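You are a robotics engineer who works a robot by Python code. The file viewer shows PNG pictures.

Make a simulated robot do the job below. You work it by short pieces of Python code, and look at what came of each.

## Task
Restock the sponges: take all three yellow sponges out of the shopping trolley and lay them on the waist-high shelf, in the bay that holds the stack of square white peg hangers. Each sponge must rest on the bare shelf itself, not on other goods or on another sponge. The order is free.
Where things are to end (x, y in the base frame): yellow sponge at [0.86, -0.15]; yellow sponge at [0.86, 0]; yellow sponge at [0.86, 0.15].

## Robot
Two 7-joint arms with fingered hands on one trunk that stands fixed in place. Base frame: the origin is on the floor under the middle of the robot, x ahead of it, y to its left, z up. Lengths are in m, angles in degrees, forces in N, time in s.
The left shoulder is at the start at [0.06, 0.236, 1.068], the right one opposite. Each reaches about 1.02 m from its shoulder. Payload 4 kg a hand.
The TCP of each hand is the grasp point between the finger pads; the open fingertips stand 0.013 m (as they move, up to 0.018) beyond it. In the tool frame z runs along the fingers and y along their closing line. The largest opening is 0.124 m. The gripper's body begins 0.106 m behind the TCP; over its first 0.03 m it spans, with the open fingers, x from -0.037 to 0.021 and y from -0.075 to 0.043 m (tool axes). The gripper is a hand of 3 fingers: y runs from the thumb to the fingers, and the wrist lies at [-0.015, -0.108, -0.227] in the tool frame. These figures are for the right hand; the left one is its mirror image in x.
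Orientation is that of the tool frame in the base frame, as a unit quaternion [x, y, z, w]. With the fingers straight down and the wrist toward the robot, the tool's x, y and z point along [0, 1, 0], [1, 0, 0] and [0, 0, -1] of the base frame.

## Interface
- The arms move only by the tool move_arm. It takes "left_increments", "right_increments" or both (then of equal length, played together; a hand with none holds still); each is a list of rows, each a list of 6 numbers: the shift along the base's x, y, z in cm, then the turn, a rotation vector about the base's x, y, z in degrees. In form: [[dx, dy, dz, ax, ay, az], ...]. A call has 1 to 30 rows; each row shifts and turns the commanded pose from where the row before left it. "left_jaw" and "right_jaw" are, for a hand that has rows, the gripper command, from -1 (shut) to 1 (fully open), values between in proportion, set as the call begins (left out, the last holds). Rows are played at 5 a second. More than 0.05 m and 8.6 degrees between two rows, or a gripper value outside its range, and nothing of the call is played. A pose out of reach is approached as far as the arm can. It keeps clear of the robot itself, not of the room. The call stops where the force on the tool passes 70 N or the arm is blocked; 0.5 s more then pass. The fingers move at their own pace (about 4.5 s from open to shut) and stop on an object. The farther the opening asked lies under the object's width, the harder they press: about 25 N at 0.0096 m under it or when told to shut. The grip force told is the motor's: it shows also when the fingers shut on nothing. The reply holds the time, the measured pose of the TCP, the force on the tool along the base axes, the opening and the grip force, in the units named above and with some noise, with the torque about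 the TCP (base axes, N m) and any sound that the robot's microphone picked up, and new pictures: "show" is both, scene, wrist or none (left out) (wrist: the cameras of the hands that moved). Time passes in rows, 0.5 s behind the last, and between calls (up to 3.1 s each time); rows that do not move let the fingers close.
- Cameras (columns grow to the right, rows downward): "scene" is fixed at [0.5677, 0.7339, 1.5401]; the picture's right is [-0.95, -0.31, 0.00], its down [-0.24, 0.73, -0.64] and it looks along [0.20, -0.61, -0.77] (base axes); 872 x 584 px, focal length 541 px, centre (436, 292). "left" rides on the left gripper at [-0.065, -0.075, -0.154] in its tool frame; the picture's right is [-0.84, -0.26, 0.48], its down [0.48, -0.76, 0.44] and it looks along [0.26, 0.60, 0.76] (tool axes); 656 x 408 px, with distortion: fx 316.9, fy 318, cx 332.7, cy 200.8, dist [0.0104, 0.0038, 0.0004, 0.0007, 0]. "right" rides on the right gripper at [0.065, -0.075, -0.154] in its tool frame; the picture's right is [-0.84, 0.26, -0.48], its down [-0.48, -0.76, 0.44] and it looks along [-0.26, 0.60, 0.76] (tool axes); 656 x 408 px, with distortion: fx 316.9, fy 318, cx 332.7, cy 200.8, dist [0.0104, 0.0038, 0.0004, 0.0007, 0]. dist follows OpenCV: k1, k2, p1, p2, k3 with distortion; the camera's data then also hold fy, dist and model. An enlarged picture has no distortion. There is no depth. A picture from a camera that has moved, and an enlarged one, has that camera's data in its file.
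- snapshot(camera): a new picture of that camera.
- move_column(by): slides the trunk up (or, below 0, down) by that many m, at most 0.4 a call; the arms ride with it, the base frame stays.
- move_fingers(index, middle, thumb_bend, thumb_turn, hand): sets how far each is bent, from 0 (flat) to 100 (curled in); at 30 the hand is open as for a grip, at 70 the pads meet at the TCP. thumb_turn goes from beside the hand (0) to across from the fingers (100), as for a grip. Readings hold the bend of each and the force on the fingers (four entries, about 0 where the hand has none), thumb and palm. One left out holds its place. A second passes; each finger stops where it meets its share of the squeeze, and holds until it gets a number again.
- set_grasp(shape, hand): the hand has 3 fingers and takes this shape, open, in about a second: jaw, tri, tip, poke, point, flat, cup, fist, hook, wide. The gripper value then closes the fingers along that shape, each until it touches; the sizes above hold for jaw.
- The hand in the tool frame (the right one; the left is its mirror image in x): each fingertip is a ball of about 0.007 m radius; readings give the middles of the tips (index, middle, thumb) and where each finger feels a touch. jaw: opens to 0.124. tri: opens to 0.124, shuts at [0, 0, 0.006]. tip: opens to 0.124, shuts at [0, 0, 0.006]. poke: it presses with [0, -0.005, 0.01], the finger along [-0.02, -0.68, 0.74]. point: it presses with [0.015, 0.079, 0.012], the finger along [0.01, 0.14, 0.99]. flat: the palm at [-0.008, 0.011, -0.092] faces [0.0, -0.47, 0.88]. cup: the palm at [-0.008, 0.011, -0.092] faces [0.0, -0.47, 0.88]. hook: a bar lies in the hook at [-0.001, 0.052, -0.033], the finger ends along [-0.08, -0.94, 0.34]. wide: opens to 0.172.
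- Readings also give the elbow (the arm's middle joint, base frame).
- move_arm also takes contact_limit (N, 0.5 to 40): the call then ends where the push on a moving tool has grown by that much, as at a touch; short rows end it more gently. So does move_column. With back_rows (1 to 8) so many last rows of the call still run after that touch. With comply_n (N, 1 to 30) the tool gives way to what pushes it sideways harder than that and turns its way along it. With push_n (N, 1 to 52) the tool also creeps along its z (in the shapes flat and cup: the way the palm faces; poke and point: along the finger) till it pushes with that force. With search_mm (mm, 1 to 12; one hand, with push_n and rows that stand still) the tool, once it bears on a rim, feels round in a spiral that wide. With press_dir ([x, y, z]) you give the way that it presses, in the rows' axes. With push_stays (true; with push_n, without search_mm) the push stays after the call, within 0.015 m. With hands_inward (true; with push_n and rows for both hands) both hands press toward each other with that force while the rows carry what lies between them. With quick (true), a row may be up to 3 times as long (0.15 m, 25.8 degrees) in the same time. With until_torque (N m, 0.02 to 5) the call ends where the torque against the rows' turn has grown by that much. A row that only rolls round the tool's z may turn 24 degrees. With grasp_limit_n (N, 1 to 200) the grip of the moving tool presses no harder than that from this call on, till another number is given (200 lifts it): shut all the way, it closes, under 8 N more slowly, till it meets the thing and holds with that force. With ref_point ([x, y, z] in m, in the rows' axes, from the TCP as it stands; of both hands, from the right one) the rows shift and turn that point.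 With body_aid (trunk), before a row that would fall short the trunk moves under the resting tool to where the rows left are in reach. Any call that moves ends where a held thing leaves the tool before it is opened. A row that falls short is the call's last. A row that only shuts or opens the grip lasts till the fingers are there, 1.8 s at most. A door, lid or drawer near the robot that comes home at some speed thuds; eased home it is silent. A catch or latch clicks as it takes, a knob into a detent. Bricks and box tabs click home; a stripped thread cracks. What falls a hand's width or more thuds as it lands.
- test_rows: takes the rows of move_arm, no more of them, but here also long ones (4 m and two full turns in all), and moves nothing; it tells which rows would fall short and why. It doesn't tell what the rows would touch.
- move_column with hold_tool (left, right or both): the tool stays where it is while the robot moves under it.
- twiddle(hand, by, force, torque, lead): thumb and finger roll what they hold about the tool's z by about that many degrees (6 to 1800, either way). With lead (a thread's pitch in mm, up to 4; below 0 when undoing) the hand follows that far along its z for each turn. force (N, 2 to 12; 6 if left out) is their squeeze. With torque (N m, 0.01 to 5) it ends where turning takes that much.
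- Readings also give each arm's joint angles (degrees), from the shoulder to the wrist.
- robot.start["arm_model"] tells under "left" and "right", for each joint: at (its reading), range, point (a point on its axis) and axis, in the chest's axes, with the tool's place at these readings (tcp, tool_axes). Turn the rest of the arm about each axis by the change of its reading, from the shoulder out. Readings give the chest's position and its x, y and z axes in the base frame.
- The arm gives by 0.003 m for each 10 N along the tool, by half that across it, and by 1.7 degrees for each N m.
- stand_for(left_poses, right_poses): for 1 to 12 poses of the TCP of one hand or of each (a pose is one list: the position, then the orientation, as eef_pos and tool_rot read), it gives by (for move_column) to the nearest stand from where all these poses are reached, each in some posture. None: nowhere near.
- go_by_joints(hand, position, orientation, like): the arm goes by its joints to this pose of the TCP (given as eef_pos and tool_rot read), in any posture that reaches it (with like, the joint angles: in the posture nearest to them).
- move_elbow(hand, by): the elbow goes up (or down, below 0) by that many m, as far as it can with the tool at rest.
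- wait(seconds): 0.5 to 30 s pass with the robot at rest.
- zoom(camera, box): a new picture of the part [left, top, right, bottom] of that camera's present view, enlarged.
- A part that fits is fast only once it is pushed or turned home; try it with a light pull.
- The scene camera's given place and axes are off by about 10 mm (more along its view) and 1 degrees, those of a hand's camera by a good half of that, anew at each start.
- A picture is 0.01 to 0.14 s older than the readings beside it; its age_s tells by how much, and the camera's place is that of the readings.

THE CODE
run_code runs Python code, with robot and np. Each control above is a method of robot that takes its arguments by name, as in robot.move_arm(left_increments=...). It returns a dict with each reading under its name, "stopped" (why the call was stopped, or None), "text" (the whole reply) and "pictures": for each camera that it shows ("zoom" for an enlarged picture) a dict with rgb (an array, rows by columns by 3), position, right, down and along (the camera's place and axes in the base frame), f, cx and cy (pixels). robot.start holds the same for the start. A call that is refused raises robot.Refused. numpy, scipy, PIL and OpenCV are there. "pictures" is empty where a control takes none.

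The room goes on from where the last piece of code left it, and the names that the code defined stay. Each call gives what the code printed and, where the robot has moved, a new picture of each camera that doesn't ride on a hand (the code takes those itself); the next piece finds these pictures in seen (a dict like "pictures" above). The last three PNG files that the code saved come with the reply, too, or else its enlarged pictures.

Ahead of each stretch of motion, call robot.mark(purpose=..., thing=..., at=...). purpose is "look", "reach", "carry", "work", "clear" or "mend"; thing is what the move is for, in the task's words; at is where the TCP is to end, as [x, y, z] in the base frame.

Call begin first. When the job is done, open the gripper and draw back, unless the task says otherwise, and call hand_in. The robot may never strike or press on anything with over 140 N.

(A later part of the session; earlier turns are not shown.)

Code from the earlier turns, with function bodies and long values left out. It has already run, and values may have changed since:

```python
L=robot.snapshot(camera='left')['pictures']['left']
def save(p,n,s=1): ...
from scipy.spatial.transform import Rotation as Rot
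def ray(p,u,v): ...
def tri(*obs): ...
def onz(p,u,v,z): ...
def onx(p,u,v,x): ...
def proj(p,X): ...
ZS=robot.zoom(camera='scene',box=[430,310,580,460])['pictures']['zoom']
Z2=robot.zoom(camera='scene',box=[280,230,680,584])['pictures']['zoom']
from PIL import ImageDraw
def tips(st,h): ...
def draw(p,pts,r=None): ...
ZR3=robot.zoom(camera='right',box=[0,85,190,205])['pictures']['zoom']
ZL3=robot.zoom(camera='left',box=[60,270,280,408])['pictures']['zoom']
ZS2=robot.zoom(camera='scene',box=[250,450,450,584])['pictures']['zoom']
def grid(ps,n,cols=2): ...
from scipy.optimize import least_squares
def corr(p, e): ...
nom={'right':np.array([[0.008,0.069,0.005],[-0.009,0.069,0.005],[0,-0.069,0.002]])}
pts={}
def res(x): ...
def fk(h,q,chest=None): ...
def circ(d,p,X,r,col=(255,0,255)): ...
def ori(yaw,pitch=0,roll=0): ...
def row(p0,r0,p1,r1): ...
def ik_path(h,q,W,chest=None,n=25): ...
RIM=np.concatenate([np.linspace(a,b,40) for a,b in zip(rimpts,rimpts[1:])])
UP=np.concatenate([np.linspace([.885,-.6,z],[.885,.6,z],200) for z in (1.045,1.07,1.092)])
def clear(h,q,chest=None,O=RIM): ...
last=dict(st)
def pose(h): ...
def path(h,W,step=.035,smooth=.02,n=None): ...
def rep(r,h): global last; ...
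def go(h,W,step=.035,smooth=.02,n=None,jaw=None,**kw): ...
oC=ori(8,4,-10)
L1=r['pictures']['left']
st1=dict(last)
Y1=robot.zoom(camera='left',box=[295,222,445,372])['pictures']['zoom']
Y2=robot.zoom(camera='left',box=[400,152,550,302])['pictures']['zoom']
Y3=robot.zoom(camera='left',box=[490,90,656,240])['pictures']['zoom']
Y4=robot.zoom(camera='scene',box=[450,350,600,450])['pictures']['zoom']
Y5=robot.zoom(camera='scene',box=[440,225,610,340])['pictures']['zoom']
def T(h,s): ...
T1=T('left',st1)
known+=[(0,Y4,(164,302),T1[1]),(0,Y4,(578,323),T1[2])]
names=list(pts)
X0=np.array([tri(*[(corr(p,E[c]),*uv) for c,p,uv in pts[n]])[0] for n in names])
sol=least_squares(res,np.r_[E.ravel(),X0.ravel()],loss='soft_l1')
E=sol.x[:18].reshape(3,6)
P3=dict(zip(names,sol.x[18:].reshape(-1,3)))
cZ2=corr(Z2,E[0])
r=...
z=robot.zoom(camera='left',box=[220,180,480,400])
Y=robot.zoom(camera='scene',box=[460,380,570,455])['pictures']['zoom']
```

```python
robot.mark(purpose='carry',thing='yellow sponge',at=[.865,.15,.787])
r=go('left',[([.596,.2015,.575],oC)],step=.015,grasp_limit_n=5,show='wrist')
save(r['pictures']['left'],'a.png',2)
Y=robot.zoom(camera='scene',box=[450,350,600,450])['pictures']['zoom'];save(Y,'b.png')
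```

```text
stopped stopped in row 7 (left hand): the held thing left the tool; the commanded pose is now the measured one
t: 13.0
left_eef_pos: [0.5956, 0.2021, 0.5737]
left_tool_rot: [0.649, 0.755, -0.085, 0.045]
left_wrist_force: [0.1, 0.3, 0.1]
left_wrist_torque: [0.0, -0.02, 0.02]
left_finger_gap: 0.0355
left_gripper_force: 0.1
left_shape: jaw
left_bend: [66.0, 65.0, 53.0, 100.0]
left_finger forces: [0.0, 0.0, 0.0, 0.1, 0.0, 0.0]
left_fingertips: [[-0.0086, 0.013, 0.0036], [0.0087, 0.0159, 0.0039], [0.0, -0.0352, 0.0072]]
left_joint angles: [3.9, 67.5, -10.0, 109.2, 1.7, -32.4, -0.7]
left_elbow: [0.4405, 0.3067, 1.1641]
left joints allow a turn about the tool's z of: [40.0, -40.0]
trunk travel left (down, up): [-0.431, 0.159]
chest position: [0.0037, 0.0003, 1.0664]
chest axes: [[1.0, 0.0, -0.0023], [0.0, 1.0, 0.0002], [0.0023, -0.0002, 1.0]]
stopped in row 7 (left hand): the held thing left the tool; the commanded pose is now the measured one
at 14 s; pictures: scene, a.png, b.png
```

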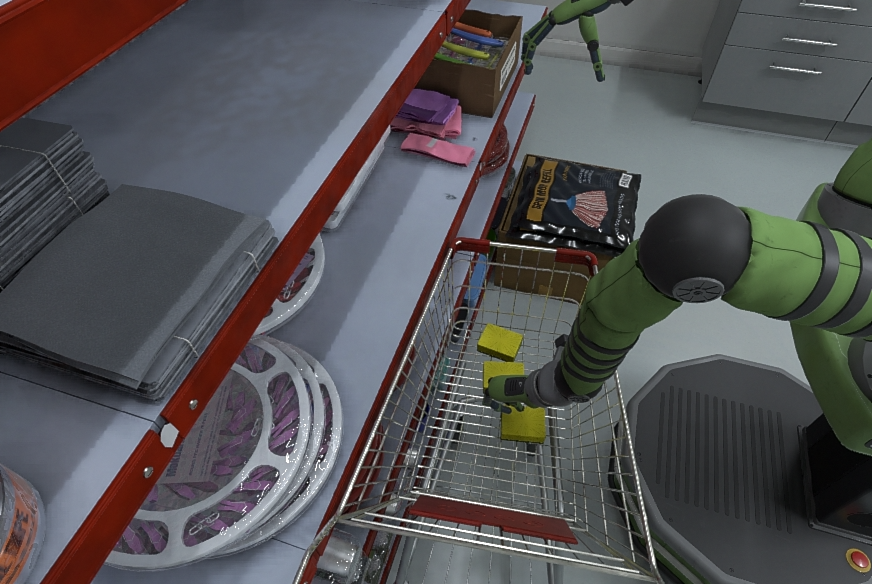

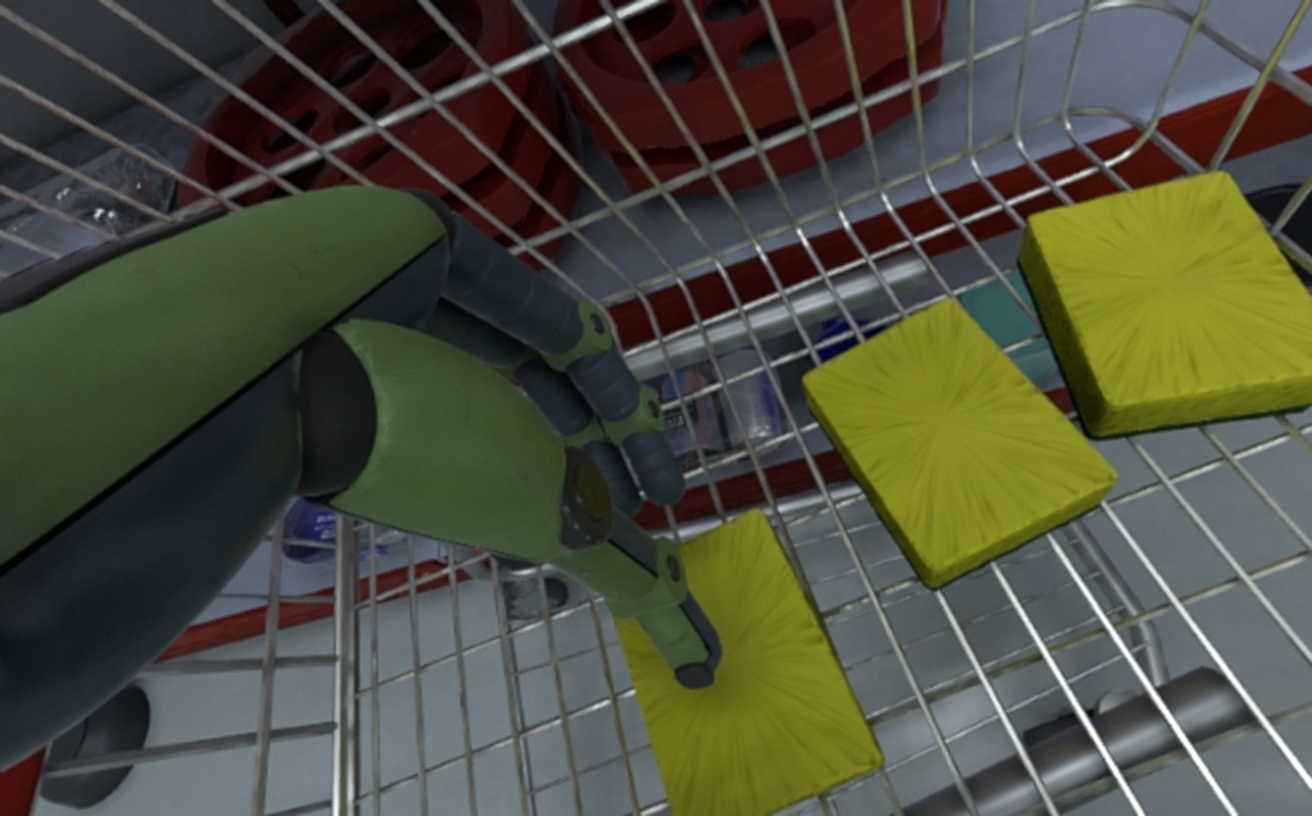

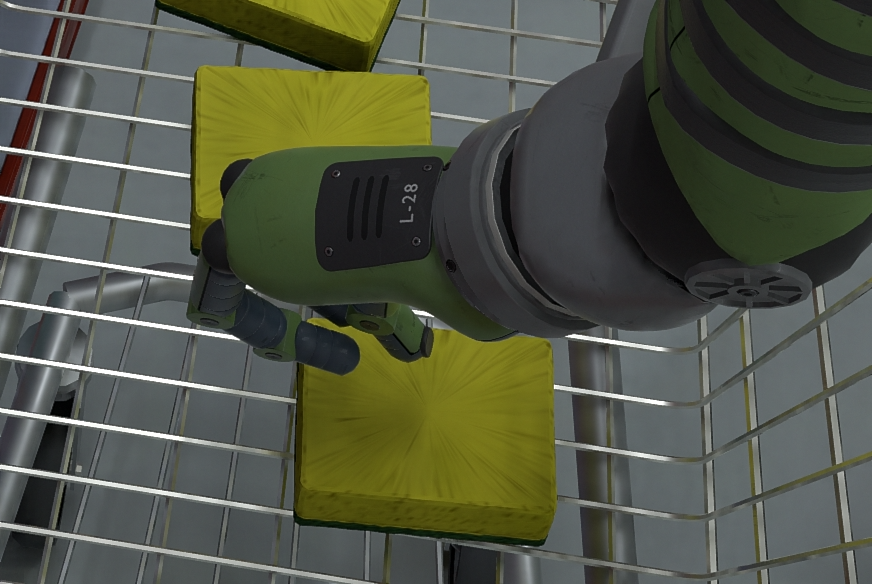

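```python
L2=r['pictures']['left'];cY=corr(Y,E[0]);cL2=corr(L2,E[1])
Q=np.array([onz(cY,*uv,0.52) for uv in [(300,318),(553,339),(555,510),(298,492)]]);print(Q)
lg=(Q[0]-Q[1]+Q[3]-Q[2])/2;sh=(Q[3]-Q[0]+Q[2]-Q[1])/2
print(Q.mean(0),np.degrees(np.arctan2(lg[1],lg[0])),np.degrees(np.arctan2(sh[1],sh[0])))
print([onz(cL2,u/2,v/2,.52) for u,v in [(759,509),(882,762),(728,672)]])
# camera in tool frame
p,ro=np.array(st1['left_eef_pos']),Rot.from_quat(st1['left_tool_rot']);c=corr(L1,E[1]);ct=dict(c)
ct['position']=ro.inv().apply(c['position']-p)
for k in('right','down','along'):ct[k]=ro.inv().apply(c[k])
for n,a,b in [('th30',(697,725),(598,615)),('th45',(683,600),(593,511)),('th53',(674,567),(594,491))]: print(n,onx(ct,a[0]/2,a[1]/2,-.008),onx(ct,b[0]/2,b[1]/2,-.012))
for n,a,b in [('i30',(606,305),(560,255)),('i60',(648,385),(590,305)),('i66',(653,408),(597,322))]: print(n,onx(ct,a[0]/2,a[1]/2,-.016),onx(ct,b[0]/2,b[1]/2,-.016))
z=robot.snapshot(camera='left');print(z['text']);save(z['pictures']['left'],'a.png',2)
```

```text
[[0.6151 0.1739 0.52  ]
 [0.5264 0.1548 0.52  ]
 [0.5138 0.2196 0.52  ]
 [0.6001 0.2399 0.52  ]]
[0.56385 0.19705 0.52   ] 12.688173960255911 101.91514707126501
[array([0.612 , 0.1734, 0.52  ]), array([0.5275, 0.1555, 0.52  ]), array([0.5597, 0.1961, 0.52  ])]
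th30 [-0.008  -0.0577 -0.0174] [-0.012  -0.0416 -0.0557]
th45 [-0.008  -0.0267 -0.0057] [-0.012  -0.017  -0.0492]
th53 [-0.008  -0.0172 -0.0054] [-0.012  -0.011  -0.0469]
i30 [-0.016   0.0717 -0.0181] [-0.016   0.0748 -0.0426]
i60 [-0.016   0.0449 -0.0029] [-0.016   0.0614 -0.0308]
i66 [-0.016   0.0339 -0.005 ] [-0.016   0.055  -0.0291]
taken
at 14 s; pictures: a.png
```

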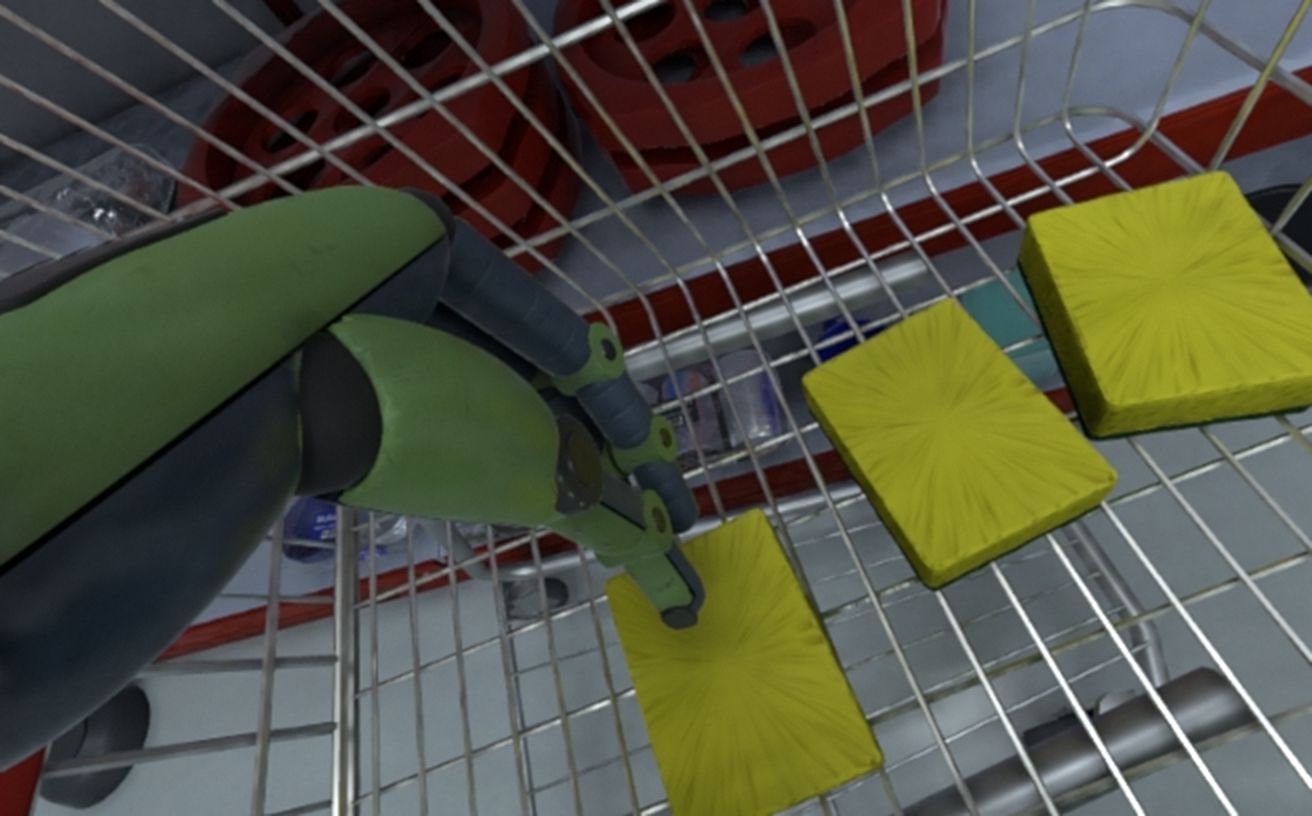

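```python
def test(h,W,start=None):
    W=[pose(h)]+W
    print(robot.test_rows(**{h+'_increments':[[float(x) for x in row(*a,*b)] for a,b in zip(W,W[1:])]})['text'])
    for q in ik_path(h,last[h+'_joint angles'],W,last): print(*clear(h,q,last),q.round(),'upper',clear(h,q,last,UP)[0])
oC2=ori(-78,-4,-5)
test('left',[([.595,.205,.575],ori(-40,0,-8)),([.566,.199,.555],oC2),([.564,.199,.506],oC2),([.6,.2,.83],oC2),([.86,.15,.82],ori(0,-4,-5)),([.86,.15,.78],ori(0,-4,-5))])
```

```text
every row is in reach
left fingertips at the last pose, as now bent (base frame): [[0.864, 0.142, 0.775], [0.864, 0.159, 0.774], [0.843, 0.149, 0.77]]
0.096 wrist [0.543 0.31  0.797] fore [-0.3   0.43  0.85] cam [0.51  0.22  0.737] [ 31.  68.  15. 100. -59.  -6.  -9.] upper 0.352
0.073 wrist [0.575 0.327 0.772] fore [-0.65  0.62  0.45] cam [0.498 0.272 0.708] [ 56.  88.  51.  90. -63.  38. -62.] upper 0.367
0.037 wrist [0.573 0.327 0.723] fore [-0.66  0.58  0.48] cam [0.496 0.272 0.659] [ 56.  94.  49.  84. -63.  38. -67.] upper 0.402
0.228 wrist [0.609 0.328 1.047] fore [-0.73  0.66  0.2 ] cam [0.532 0.273 0.983] [ 53.  66.  68. 100. -49.  51. -50.] upper 0.229
0.161 wrist [0.737 0.185 1.036] fore [-0.76  0.33  0.55] cam [0.774 0.099 0.973] [  2.  61.   9.  69. -70.  20.  55.] upper 0.073
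0.122 wrist [0.737 0.185 0.996] fore [-0.74  0.3   0.61] cam [0.774 0.099 0.933] [  1.  64.   5.  68. -72.  16.  59.] upper 0.099
at 14 s; pictures: scene
```

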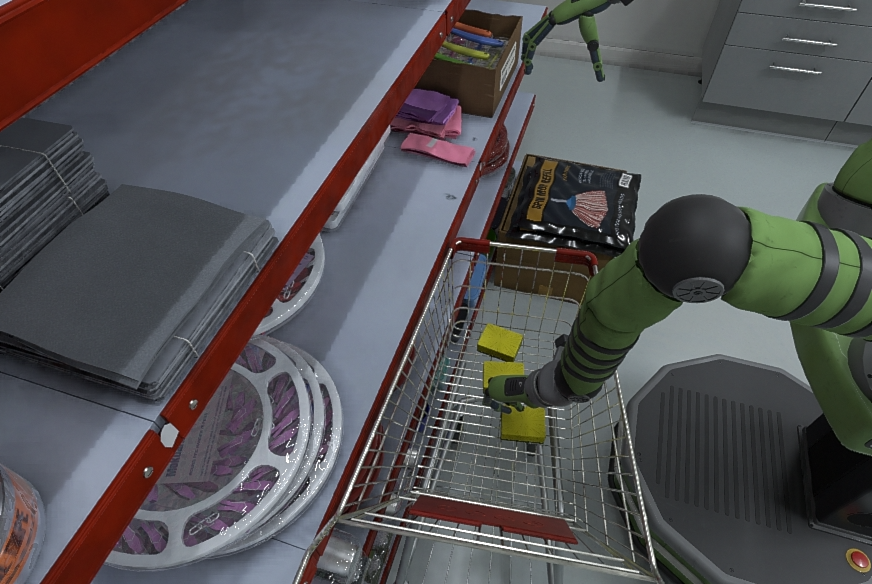

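```python
robot.mark(purpose='mend',thing='yellow sponge',at=[.564,.2,.506])
r=go('left',[([.592,.204,.575],ori(-42,0,-8)),([.5645,.2005,.555],oC2)],n=16,smooth=.04,jaw=.42,show='wrist')
save(r['pictures']['left'],'a.png',2)
Y=robot.zoom(camera='scene',box=[450,350,600,450])['pictures']['zoom'];draw(corr(Y,E[0]),tips(last,'left'),.007).save('b.png')
print(tips(last,'left'))
test('left',[([.5645,.2005,.506],oC2)])
```

```text
stopped None
t: 17.8
left_eef_pos: [0.565, 0.2003, 0.5553]
left_tool_rot: [0.993, 0.102, -0.04, 0.041]
left_wrist_force: [0.9, 0.0, 0.5]
left_wrist_torque: [0.03, -0.02, -0.04]
left_finger_gap: 0.0872
left_gripper_force: 0.1
left_shape: jaw
left_bend: [42.0, 42.0, 43.0, 99.0]
left_finger forces: [0.0, 0.1, 0.0, 0.0, 0.0, 0.1]
left_fingertips: [[-0.0083, 0.0515, 0.0055], [0.0087, 0.0511, 0.0044], [-0.0001, -0.0514, 0.0043]]
left_joint angles: [56.3, 88.6, 51.4, 90.2, -63.3, 38.9, -62.5]
left_elbow: [0.3053, 0.5294, 0.9454]
left joints allow a turn about the tool's z of: [140.0, -20.0]
trunk travel left (down, up): [-0.431, 0.159]
chest position: [0.0024, 0.0002, 1.0657]
chest axes: [[1.0, 0.0, -0.0021], [0.0, 1.0, -0.0003], [0.0021, 0.0003, 1.0]]
[[0.5671125  0.14789767 0.55433927]
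 [0.58370009 0.15177543 0.55390967]
 [0.55401309 0.25005207 0.54727013]]
every row is in reach
left fingertips at the last pose, as now bent (base frame): [[0.567, 0.149, 0.504], [0.584, 0.152, 0.503], [0.554, 0.25, 0.498]]
0.035 wrist [0.573 0.328 0.723] fore [-0.67  0.58  0.47] cam [0.496 0.274 0.659] [ 56.  94.  50.  84. -64.  39. -67.] upper 0.402
at 18 s; pictures: scene, a.png, b.png
```

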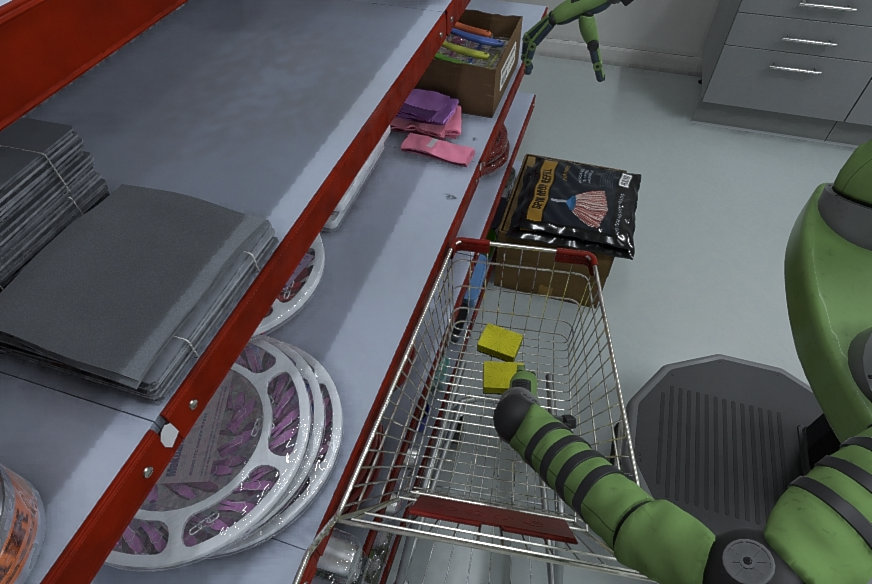

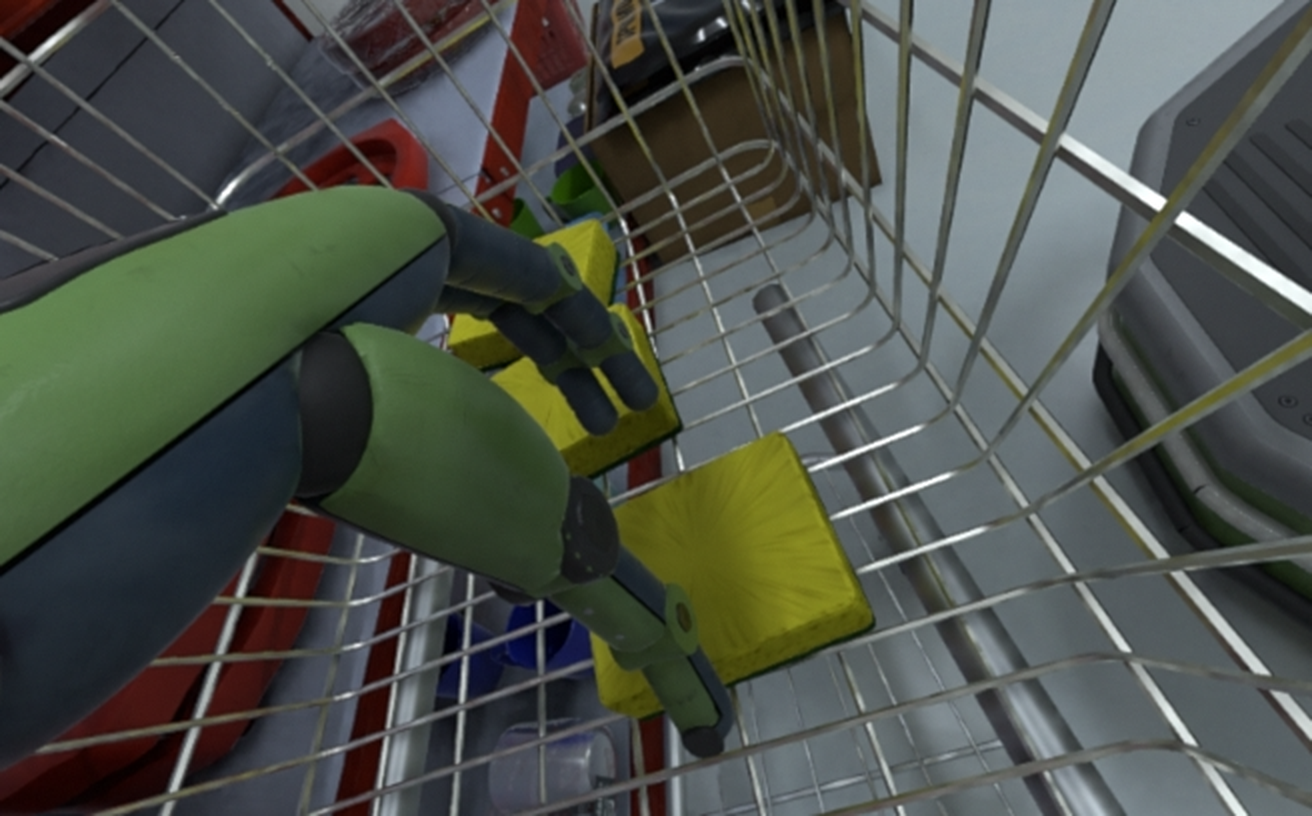

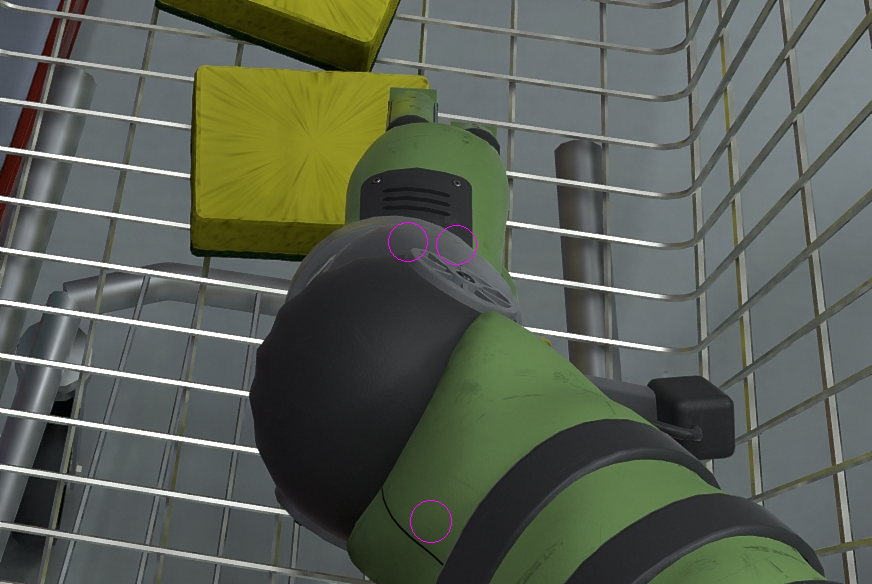

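```python
L3=r['pictures']['left'];cL3=corr(L3,E[1])
print('C',[onz(cL3,u/2,v/2,.52) for u,v in [(781,433),(867,612),(600,700),(705,556)]])
bend=tri((corr(ZL3,E[1]),182,174),(corr(ZS2,E[0]),256,443));print(bend)
hend=onx(corr(ZL3,E[1]),70,230,bend[0][0]);print(hend)
print(onz(corr(L,E[1]),75/2,810/2,hend[2]),onz(corr(L,E[1]),85/2,735/2,hend[2]))
# mirror about the trolley's middle plane
f0,f1=np.array([.782,0]),np.array([.781,.55]);n0,n1=np.array([.4988,-.043]),np.array([.3527,.495])
ax=((f1-f0)/np.linalg.norm(f1-f0)+(n1-n0)/np.linalg.norm(n1-n0));ax/=np.linalg.norm(ax);c0=(f0+n0)/2
def mir(X):
    v=X[:2]-c0;return np.r_[c0+2*(v@ax)*ax-v,X[2]]
hb=onz(corr(L,E[1]),85/2,735/2,hend[2])
print(mir(P3['rimback']),mir(bend[0]),mir(hend),mir(hb))
ch=[mir(P3['rimback']),mir(bend[0]),mir(hend),mir(hb),hb]
HAND=np.concatenate([np.linspace(a,b,30) for a,b in zip(ch,ch[1:])]+[np.linspace(ch[0],P3['rimback'],40)])
q=ik_path('left',last['left_joint angles'],[pose('left'),([.5645,.2005,.505],oC2)],last)[-1]
for qq in (last['left_joint angles'],q):
    t,Rt,P,Ax=fk('left',qq,last);print(clear('left',qq,last,HAND)[0],'elbow',P[3].round(3),np.linalg.norm(HAND-P[3],axis=1).min(),'p4',P[4].round(3),np.linalg.norm(HAND-P[4],axis=1).min())
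t,Rt,P,Ax=fk('left',last['left_joint angles'],last)
ZW=corr(robot.zoom(camera='scene',box=[480,360,815,584])['pictures']['zoom'],E[0])
im=draw(ZW,HAND[::3]);d=ImageDraw.Draw(im)
for s in (0,.1,.2,.25,.3): circ(d,ZW,P[5]+Ax[4]*s,.043+.05*s)
circ(d,ZW,P[3],.055,(0,255,255));im.save('a.png')
```

```text
C [array([0.5272, 0.1609, 0.52  ]), array([0.512 , 0.2275, 0.52  ]), array([0.5999, 0.2397, 0.52  ]), array([0.56  , 0.2001, 0.52  ])]
(array([0.7774, 0.6145, 0.8382]), [0.0, 0.0])
[0.7774 0.6836 0.8438]
[0.7327 0.7613 0.8438] [0.7835 0.7759 0.8438]
[0.35367349 0.49336768 0.75688176] [0.34046163 0.55582311 0.8382    ] [0.32223138 0.62247495 0.8438    ] [0.29199653 0.70989551 0.8438    ]
0.023 elbow [0.307 0.526 0.944] 0.11517795264256842 p4 [0.407 0.484 0.881] 0.10510447707595463
0.005 elbow [0.306 0.509 0.91 ] 0.09193133472854842 p4 [0.405 0.473 0.841] 0.08872901646327334
at 18 s; pictures: a.png
```

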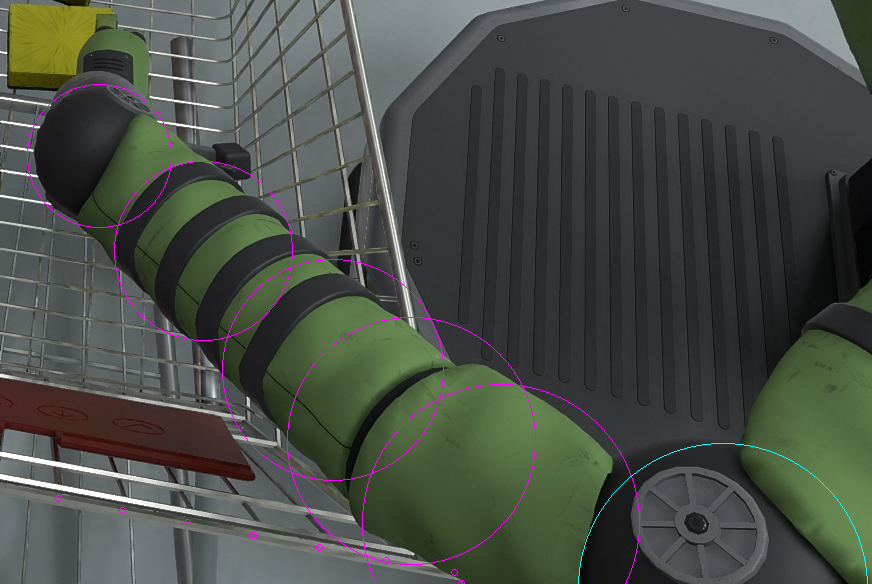

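```python
RIM0=RIM.copy();RIM=np.r_[RIM0,HAND]
clear.__defaults__=(None,RIM)
robot.mark(purpose='mend',thing='yellow sponge',at=[.564,.2,.504])
r=robot.move_elbow(hand='left',by=.12);rep(r,'left')
q=ik_path('left',last['left_joint angles'],[pose('left'),([.564,.2015,.5045],oC2)],last)[-1];c=clear('left',q,last);print(c)
if c[0]>.025:
    r=go('left',[([.564,.2015,.5045],oC2)],n=6,contact_limit=4,show='wrist');save(r['pictures']['left'],'a.png',2);print(tips(last,'left'))
```

```text
stopped None
t: 19.8
left_eef_pos: [0.5651, 0.2002, 0.5552]
left_tool_rot: [0.993, 0.102, -0.04, 0.041]
left_wrist_force: [-0.1, 0.2, -0.4]
left_wrist_torque: [0.01, 0.03, -0.02]
left_finger_gap: 0.0872
left_gripper_force: 0.1
left_shape: jaw
left_bend: [42.0, 42.0, 43.0, 99.0]
left_finger forces: [0.0, 0.1, 0.0, 0.0, 0.0, 0.0]
left_fingertips: [[-0.0083, 0.0515, 0.0055], [0.0087, 0.0511, 0.0044], [-0.0001, -0.0514, 0.0043]]
left_joint angles: [36.9, 73.9, 22.4, 90.4, -2.3, 24.0, -104.3]
left_elbow: [0.383, 0.4687, 1.0631]
trunk travel left (down, up): [-0.431, 0.159]
chest position: [0.0014, 0.0012, 1.0647]
chest axes: [[1.0, 0.0001, -0.0023], [-0.0001, 1.0, -0.0002], [0.0023, 0.0002, 1.0]]
(np.float64(0.091), 'wrist', array([0.573, 0.329, 0.721]), 'fore', array([-0.43,  0.43,  0.79]), 'cam', array([0.496, 0.275, 0.658]))
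stopped None
t: 22.4
left_eef_pos: [0.5641, 0.2016, 0.5042]
left_tool_rot: [0.993, 0.102, -0.04, 0.041]
left_wrist_force: [0.1, 0.1, 1.8]
left_wrist_torque: [0.06, 0.04, 0.02]
left_finger_gap: 0.0883
left_gripper_force: 0.0
left_shape: jaw
left_bend: [42.0, 42.0, 43.0, 99.0]
left_finger forces: [0.1, 0.1, 0.0, 0.0, 0.5, 0.0]
left_fingertips: [[-0.0083, 0.0515, 0.0055], [0.0087, 0.0511, 0.0044], [0.0001, -0.0522, 0.0038]]
left_touch: [-, -, [-0.0001, -0.0515, 0.0116]]
left_joint angles: [37.9, 80.3, 21.9, 84.3, -3.8, 24.5, -106.3]
left_elbow: [0.3842, 0.4636, 1.0178]
left joints allow a turn about the tool's z of: [130.0, -360.0]
trunk travel left (down, up): [-0.431, 0.159]
chest position: [0.0014, 0.0011, 1.0647]
chest axes: [[1.0, 0.0, -0.0022], [0.0, 1.0, -0.0002], [0.0022, 0.0002, 1.0]]
[[0.5662125  0.14919767 0.50323927]
 [0.58280009 0.15307543 0.50280967]
 [0.5531791  0.25221741 0.49659066]]
at 22 s; pictures: scene, a.png
```

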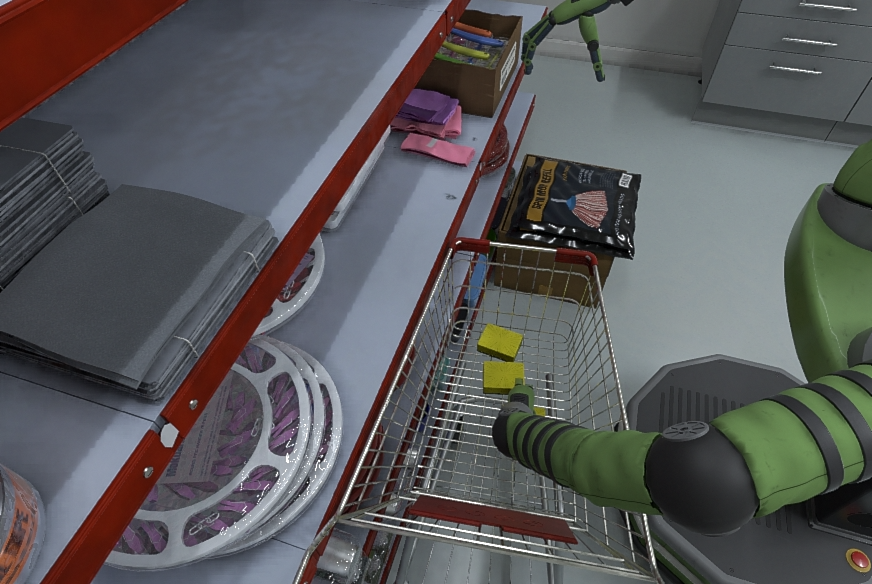

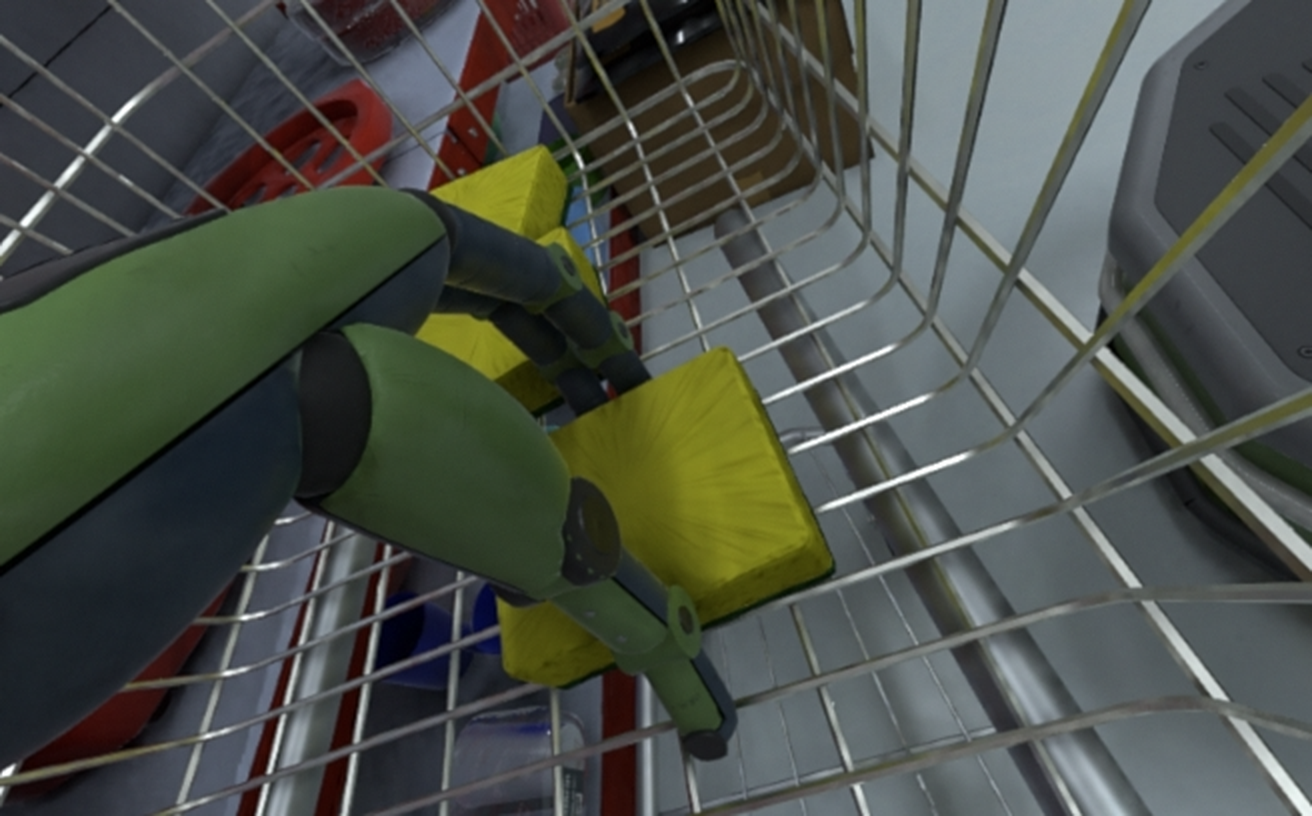

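```python
r=robot.move_arm(left_increments=[[0,0,.2,0,0,0],[0]*6,[0]*6],left_jaw=-.08,grasp_limit_n=4,show='wrist');rep(r,'left');print(tips(last,'left'))
save(r['pictures']['left'],'a.png',2)
```

```text
stopped None
t: 23.7
left_eef_pos: [0.5643, 0.202, 0.5055]
left_tool_rot: [0.993, 0.102, -0.04, 0.041]
left_wrist_force: [0.3, -1.1, 0.5]
left_mean force: [0.3, 0.03, 0.79]
left_wrist_torque: [0.02, -0.01, 0.01]
left_finger_gap: 0.0615
left_gripper_force: 4.0
left_shape: jaw
left_bend: [50.0, 49.0, 50.0, 100.0]
left_finger forces: [0.0, 0.0, 0.1, 0.0, 0.0, 0.0]
left_fingertips: [[-0.0081, 0.0372, 0.0053], [0.0093, 0.0391, 0.0047], [-0.0009, -0.0391, 0.0062]]
left_joint angles: [38.0, 80.2, 21.9, 84.5, -3.8, 24.5, -106.3]
left_elbow: [0.3824, 0.4652, 1.0163]
left joints allow a turn about the tool's z of: [130.0, -360.0]
trunk travel left (down, up): [-0.431, 0.159]
chest position: [0.0014, 0.0011, 1.0647]
chest axes: [[1.0, 0.0, -0.0022], [0.0, 1.0, -0.0002], [0.0022, 0.0002, 1.0]]
[[0.56367745 0.16360974 0.50367241]
 [0.58109347 0.16527804 0.50287952]
 [0.55492987 0.23941971 0.49655428]]
at 24 s; pictures: scene, a.png
```

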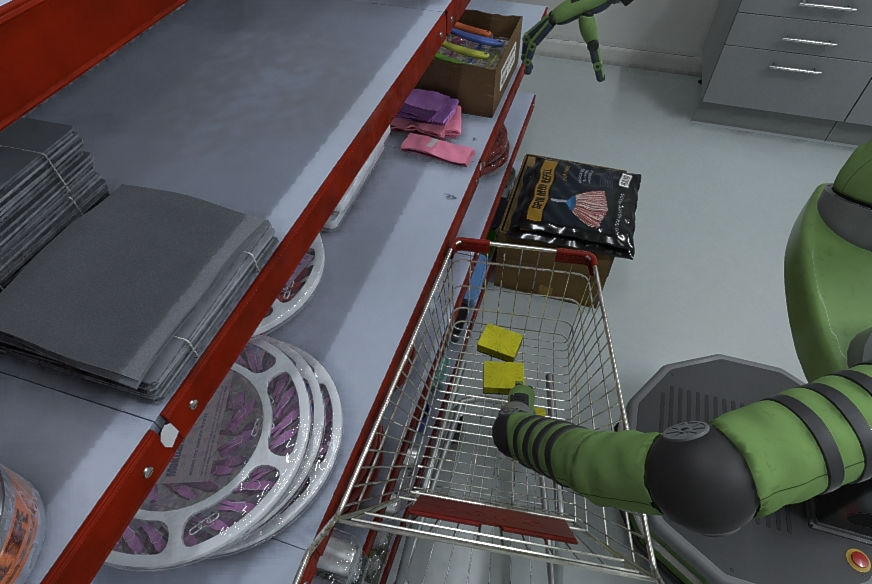

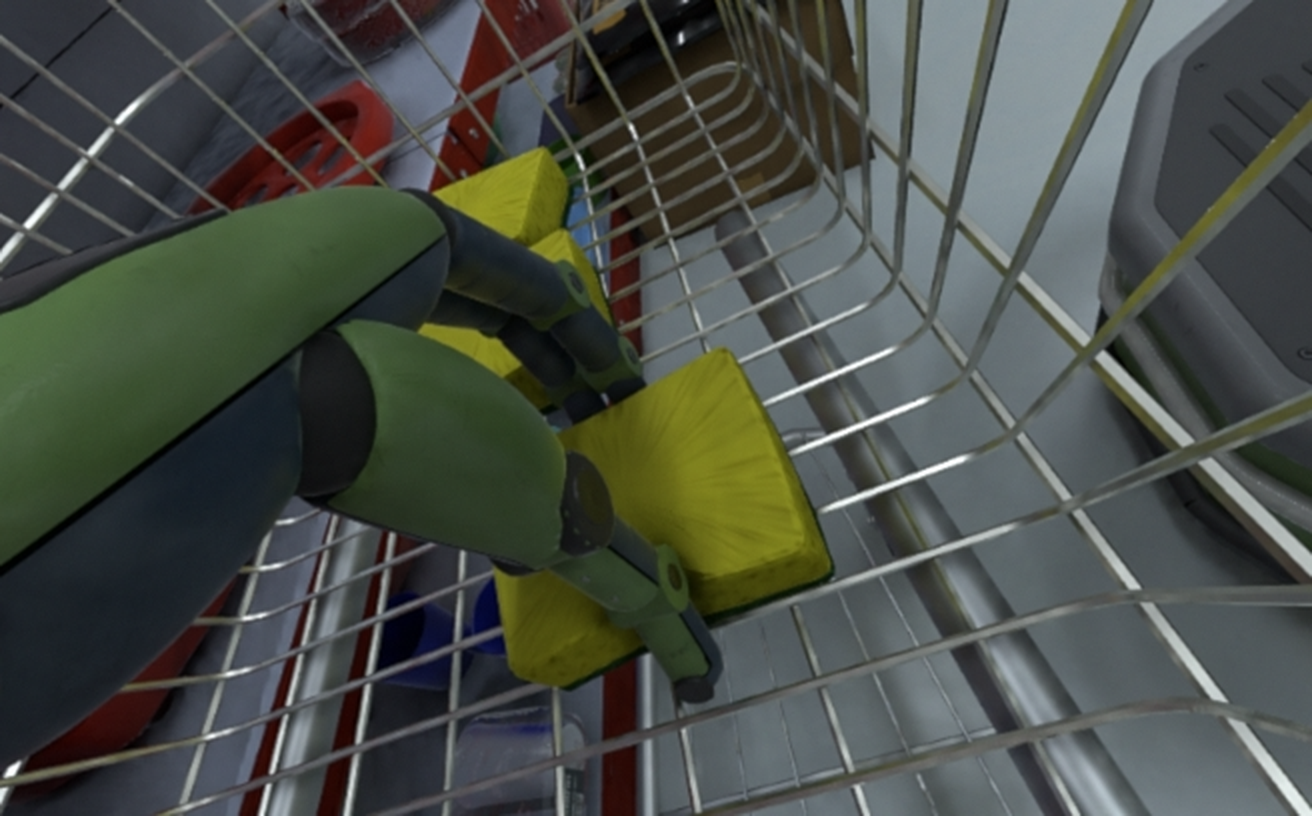

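```python
robot.mark(purpose='carry',thing='yellow sponge',at=[.86,.15,.78])
r=go('left',[([.57,.203,.57],oC2)],step=.015,show='wrist')
save(r['pictures']['left'],'a.png',2)
oP=ori(0,-4,-5)
test('left',[([.62,.2,.78],ori(-50,-4,-5)),([.70,.18,.83],ori(-30,-4,-5)),([.86,.15,.825],oP),([.86,.15,.78],oP)])
```

```text
stopped None
t: 25.7
left_eef_pos: [0.5699, 0.2032, 0.5703]
left_tool_rot: [0.993, 0.102, -0.04, 0.037]
left_wrist_force: [0.7, 0.5, -0.3]
left_wrist_torque: [0.03, 0.0, -0.03]
left_finger_gap: 0.0594
left_gripper_force: 4.2
left_shape: jaw
left_bend: [52.0, 51.0, 51.0, 100.0]
left_finger forces: [0.0, 0.0, 0.0, 0.0, 0.0, 0.0]
left_fingertips: [[-0.0082, 0.0354, 0.0054], [0.0085, 0.0376, 0.0058], [-0.0001, -0.0377, 0.0067]]
left_joint angles: [35.7, 71.9, 21.8, 91.1, -1.1, 24.7, -103.7]
left_elbow: [0.3846, 0.4701, 1.0758]
left joints allow a turn about the tool's z of: [140.0, -360.0]
trunk travel left (down, up): [-0.431, 0.159]
chest position: [0.0024, 0.0009, 1.0669]
chest axes: [[1.0, 0.0, -0.0023], [0.0, 1.0, -0.0002], [0.0023, 0.0002, 1.0]]
every row is in reach
left fingertips at the last pose, as now bent (base frame): [[0.895, 0.141, 0.778], [0.897, 0.158, 0.777], [0.822, 0.149, 0.77]]
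0.198 wrist [0.568 0.317 0.997] fore [-0.53  0.42  0.73] cam [0.525 0.233 0.933] [ 30.  46.  24. 107.  15.  12. -82.] upper 0.263
0.201 wrist [0.611 0.272 1.047] fore [-0.61  0.32  0.73] cam [0.6   0.179 0.983] [ 12.  43.  10. 101.  24.   6. -64.] upper 0.189
0.166 wrist [0.737 0.185 1.042] fore [-0.8  -0.05  0.6 ] cam [0.774 0.099 0.978] [-21.  65. -34.  69.  41.  14. -26.] upper 0.07
0.122 wrist [0.737 0.185 0.997] fore [-0.76 -0.02  0.65] cam [0.774 0.099 0.933] [-18.  68. -30.  68.  41.  10. -29.] upper 0.099
at 26 s; pictures: scene, a.png
```

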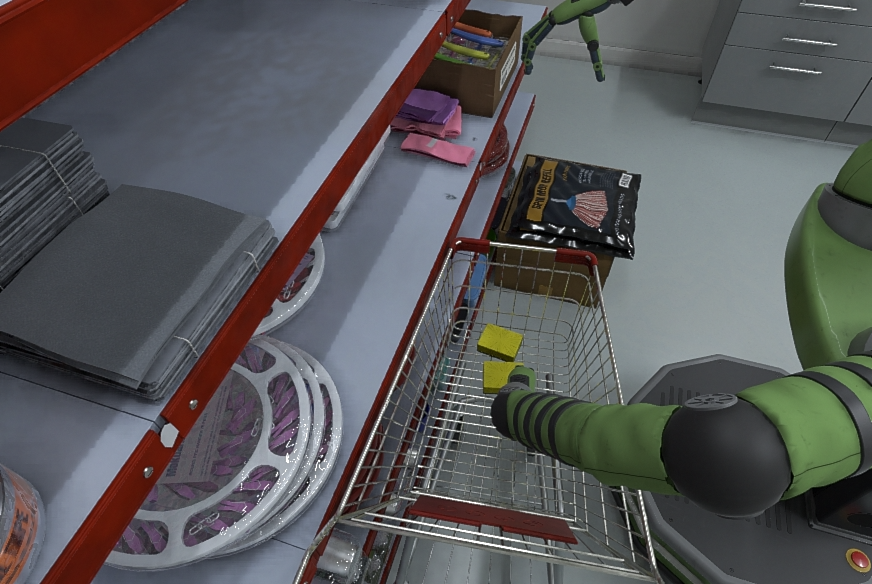

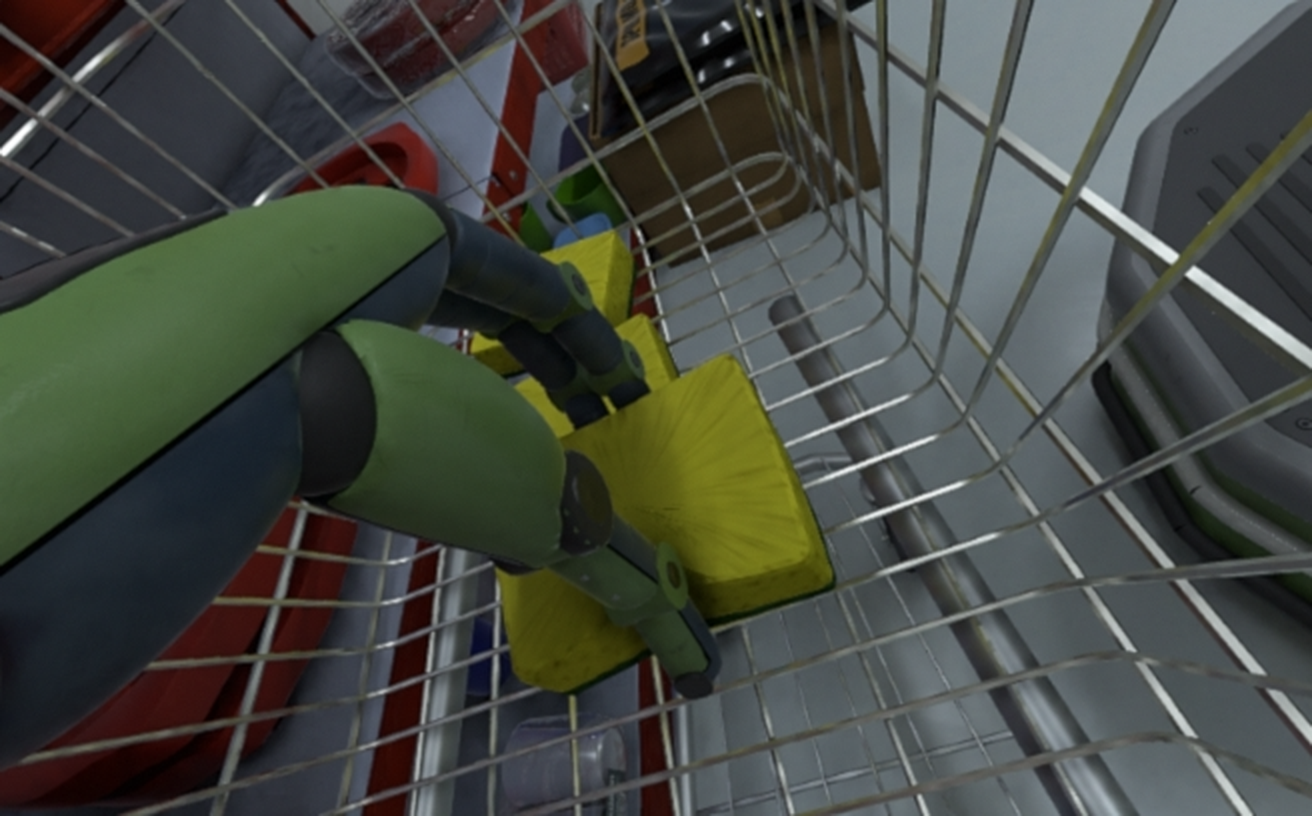

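```python
robot.mark(purpose='carry',thing='yellow sponge',at=[.859,.151,.777])
r=go('left',[([.62,.2,.76],ori(-52,-4,-5)),([.70,.18,.835],ori(-30,-4,-5)),([.85,.152,.83],oP),([.859,.151,.798],oP)],step=.032,smooth=.02,show='wrist')
save(r['pictures']['left'],'a.png',2)
if r['stopped'] is None and r['left_gripper_force']>1.5:
    r=go('left',[([.859,.151,.772],oP)],n=8,contact_limit=2,show='wrist');save(r['pictures']['left'],'b.png',2);print(tips(last,'left'))
Y=robot.zoom(camera='scene',box=[320,240,470,340])['pictures']['zoom'];save(Y,'c.png')
```

```text
stopped None
t: 31.0
left_eef_pos: [0.8595, 0.1497, 0.7974]
left_tool_rot: [0.705, 0.707, -0.006, 0.056]
left_wrist_force: [0.5, 0.2, -0.7]
left_wrist_torque: [-0.03, 0.03, -0.02]
left_finger_gap: 0.0594
left_gripper_force: 4.1
left_shape: jaw
left_bend: [52.0, 51.0, 51.0, 100.0]
left_finger forces: [0.0, 0.1, 0.0, 0.0, 0.1, 0.0]
left_fingertips: [[-0.0082, 0.0354, 0.0054], [0.0085, 0.0376, 0.0058], [0.0004, -0.0373, 0.0062]]
left_joint angles: [-19.4, 66.5, -31.5, 69.5, 42.9, 10.2, -29.7]
left_elbow: [0.422, 0.179, 1.227]
left joints allow a turn about the tool's z of: [70.0, -80.0]
trunk travel left (down, up): [-0.431, 0.159]
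chest position: [0.0026, -0.0009, 1.0678]
chest axes: [[1.0, -0.0001, -0.0026], [0.0001, 1.0, 0.0005], [0.0026, -0.0005, 1.0]]
stopped stopped in row 8 (left hand): the force on the tool changed by as much as was asked; the commanded pose now lies on the row's line, as far along as the tool got
t: 33.2
left_eef_pos: [0.859, 0.1523, 0.7758]
left_tool_rot: [0.708, 0.704, -0.005, 0.054]
left_wrist_force: [-0.2, -0.5, 1.3]
left_wrist_torque: [-0.01, 0.02, -0.02]
left_finger_gap: 0.0594
left_gripper_force: 3.8
left_shape: jaw
left_bend: [52.0, 51.0, 51.0, 100.0]
left_finger forces: [0.0, 0.0, 0.0, 0.1, 0.7, 0.1]
left_fingertips: [[-0.0082, 0.0354, 0.0054], [0.0085, 0.0376, 0.0058], [0.0004, -0.0373, 0.0062]]
left_touch: [-, -, [0.0011, -0.038, 0.0137]]
left_joint angles: [-17.2, 67.8, -28.9, 68.7, 42.3, 8.6, -31.1]
left_elbow: [0.4291, 0.188, 1.2103]
left joints allow a turn about the tool's z of: [70.0, -80.0]
trunk travel left (down, up): [-0.432, 0.158]
chest position: [0.0025, -0.0009, 1.0678]
chest axes: [[1.0, 0.0, -0.0025], [0.0, 1.0, 0.0005], [0.0025, -0.0005, 1.0]]
stopped in row 8 (left hand): the force on the tool changed by as much as was asked; the commanded pose now lies on the row's line, as far along as the tool got
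[[0.8946168  0.14358006 0.77357146]
 [0.89698169 0.16018218 0.77193835]
 [0.82222117 0.15228364 0.76701325]]
at 33 s; pictures: scene, a.png, b.png, c.png
```

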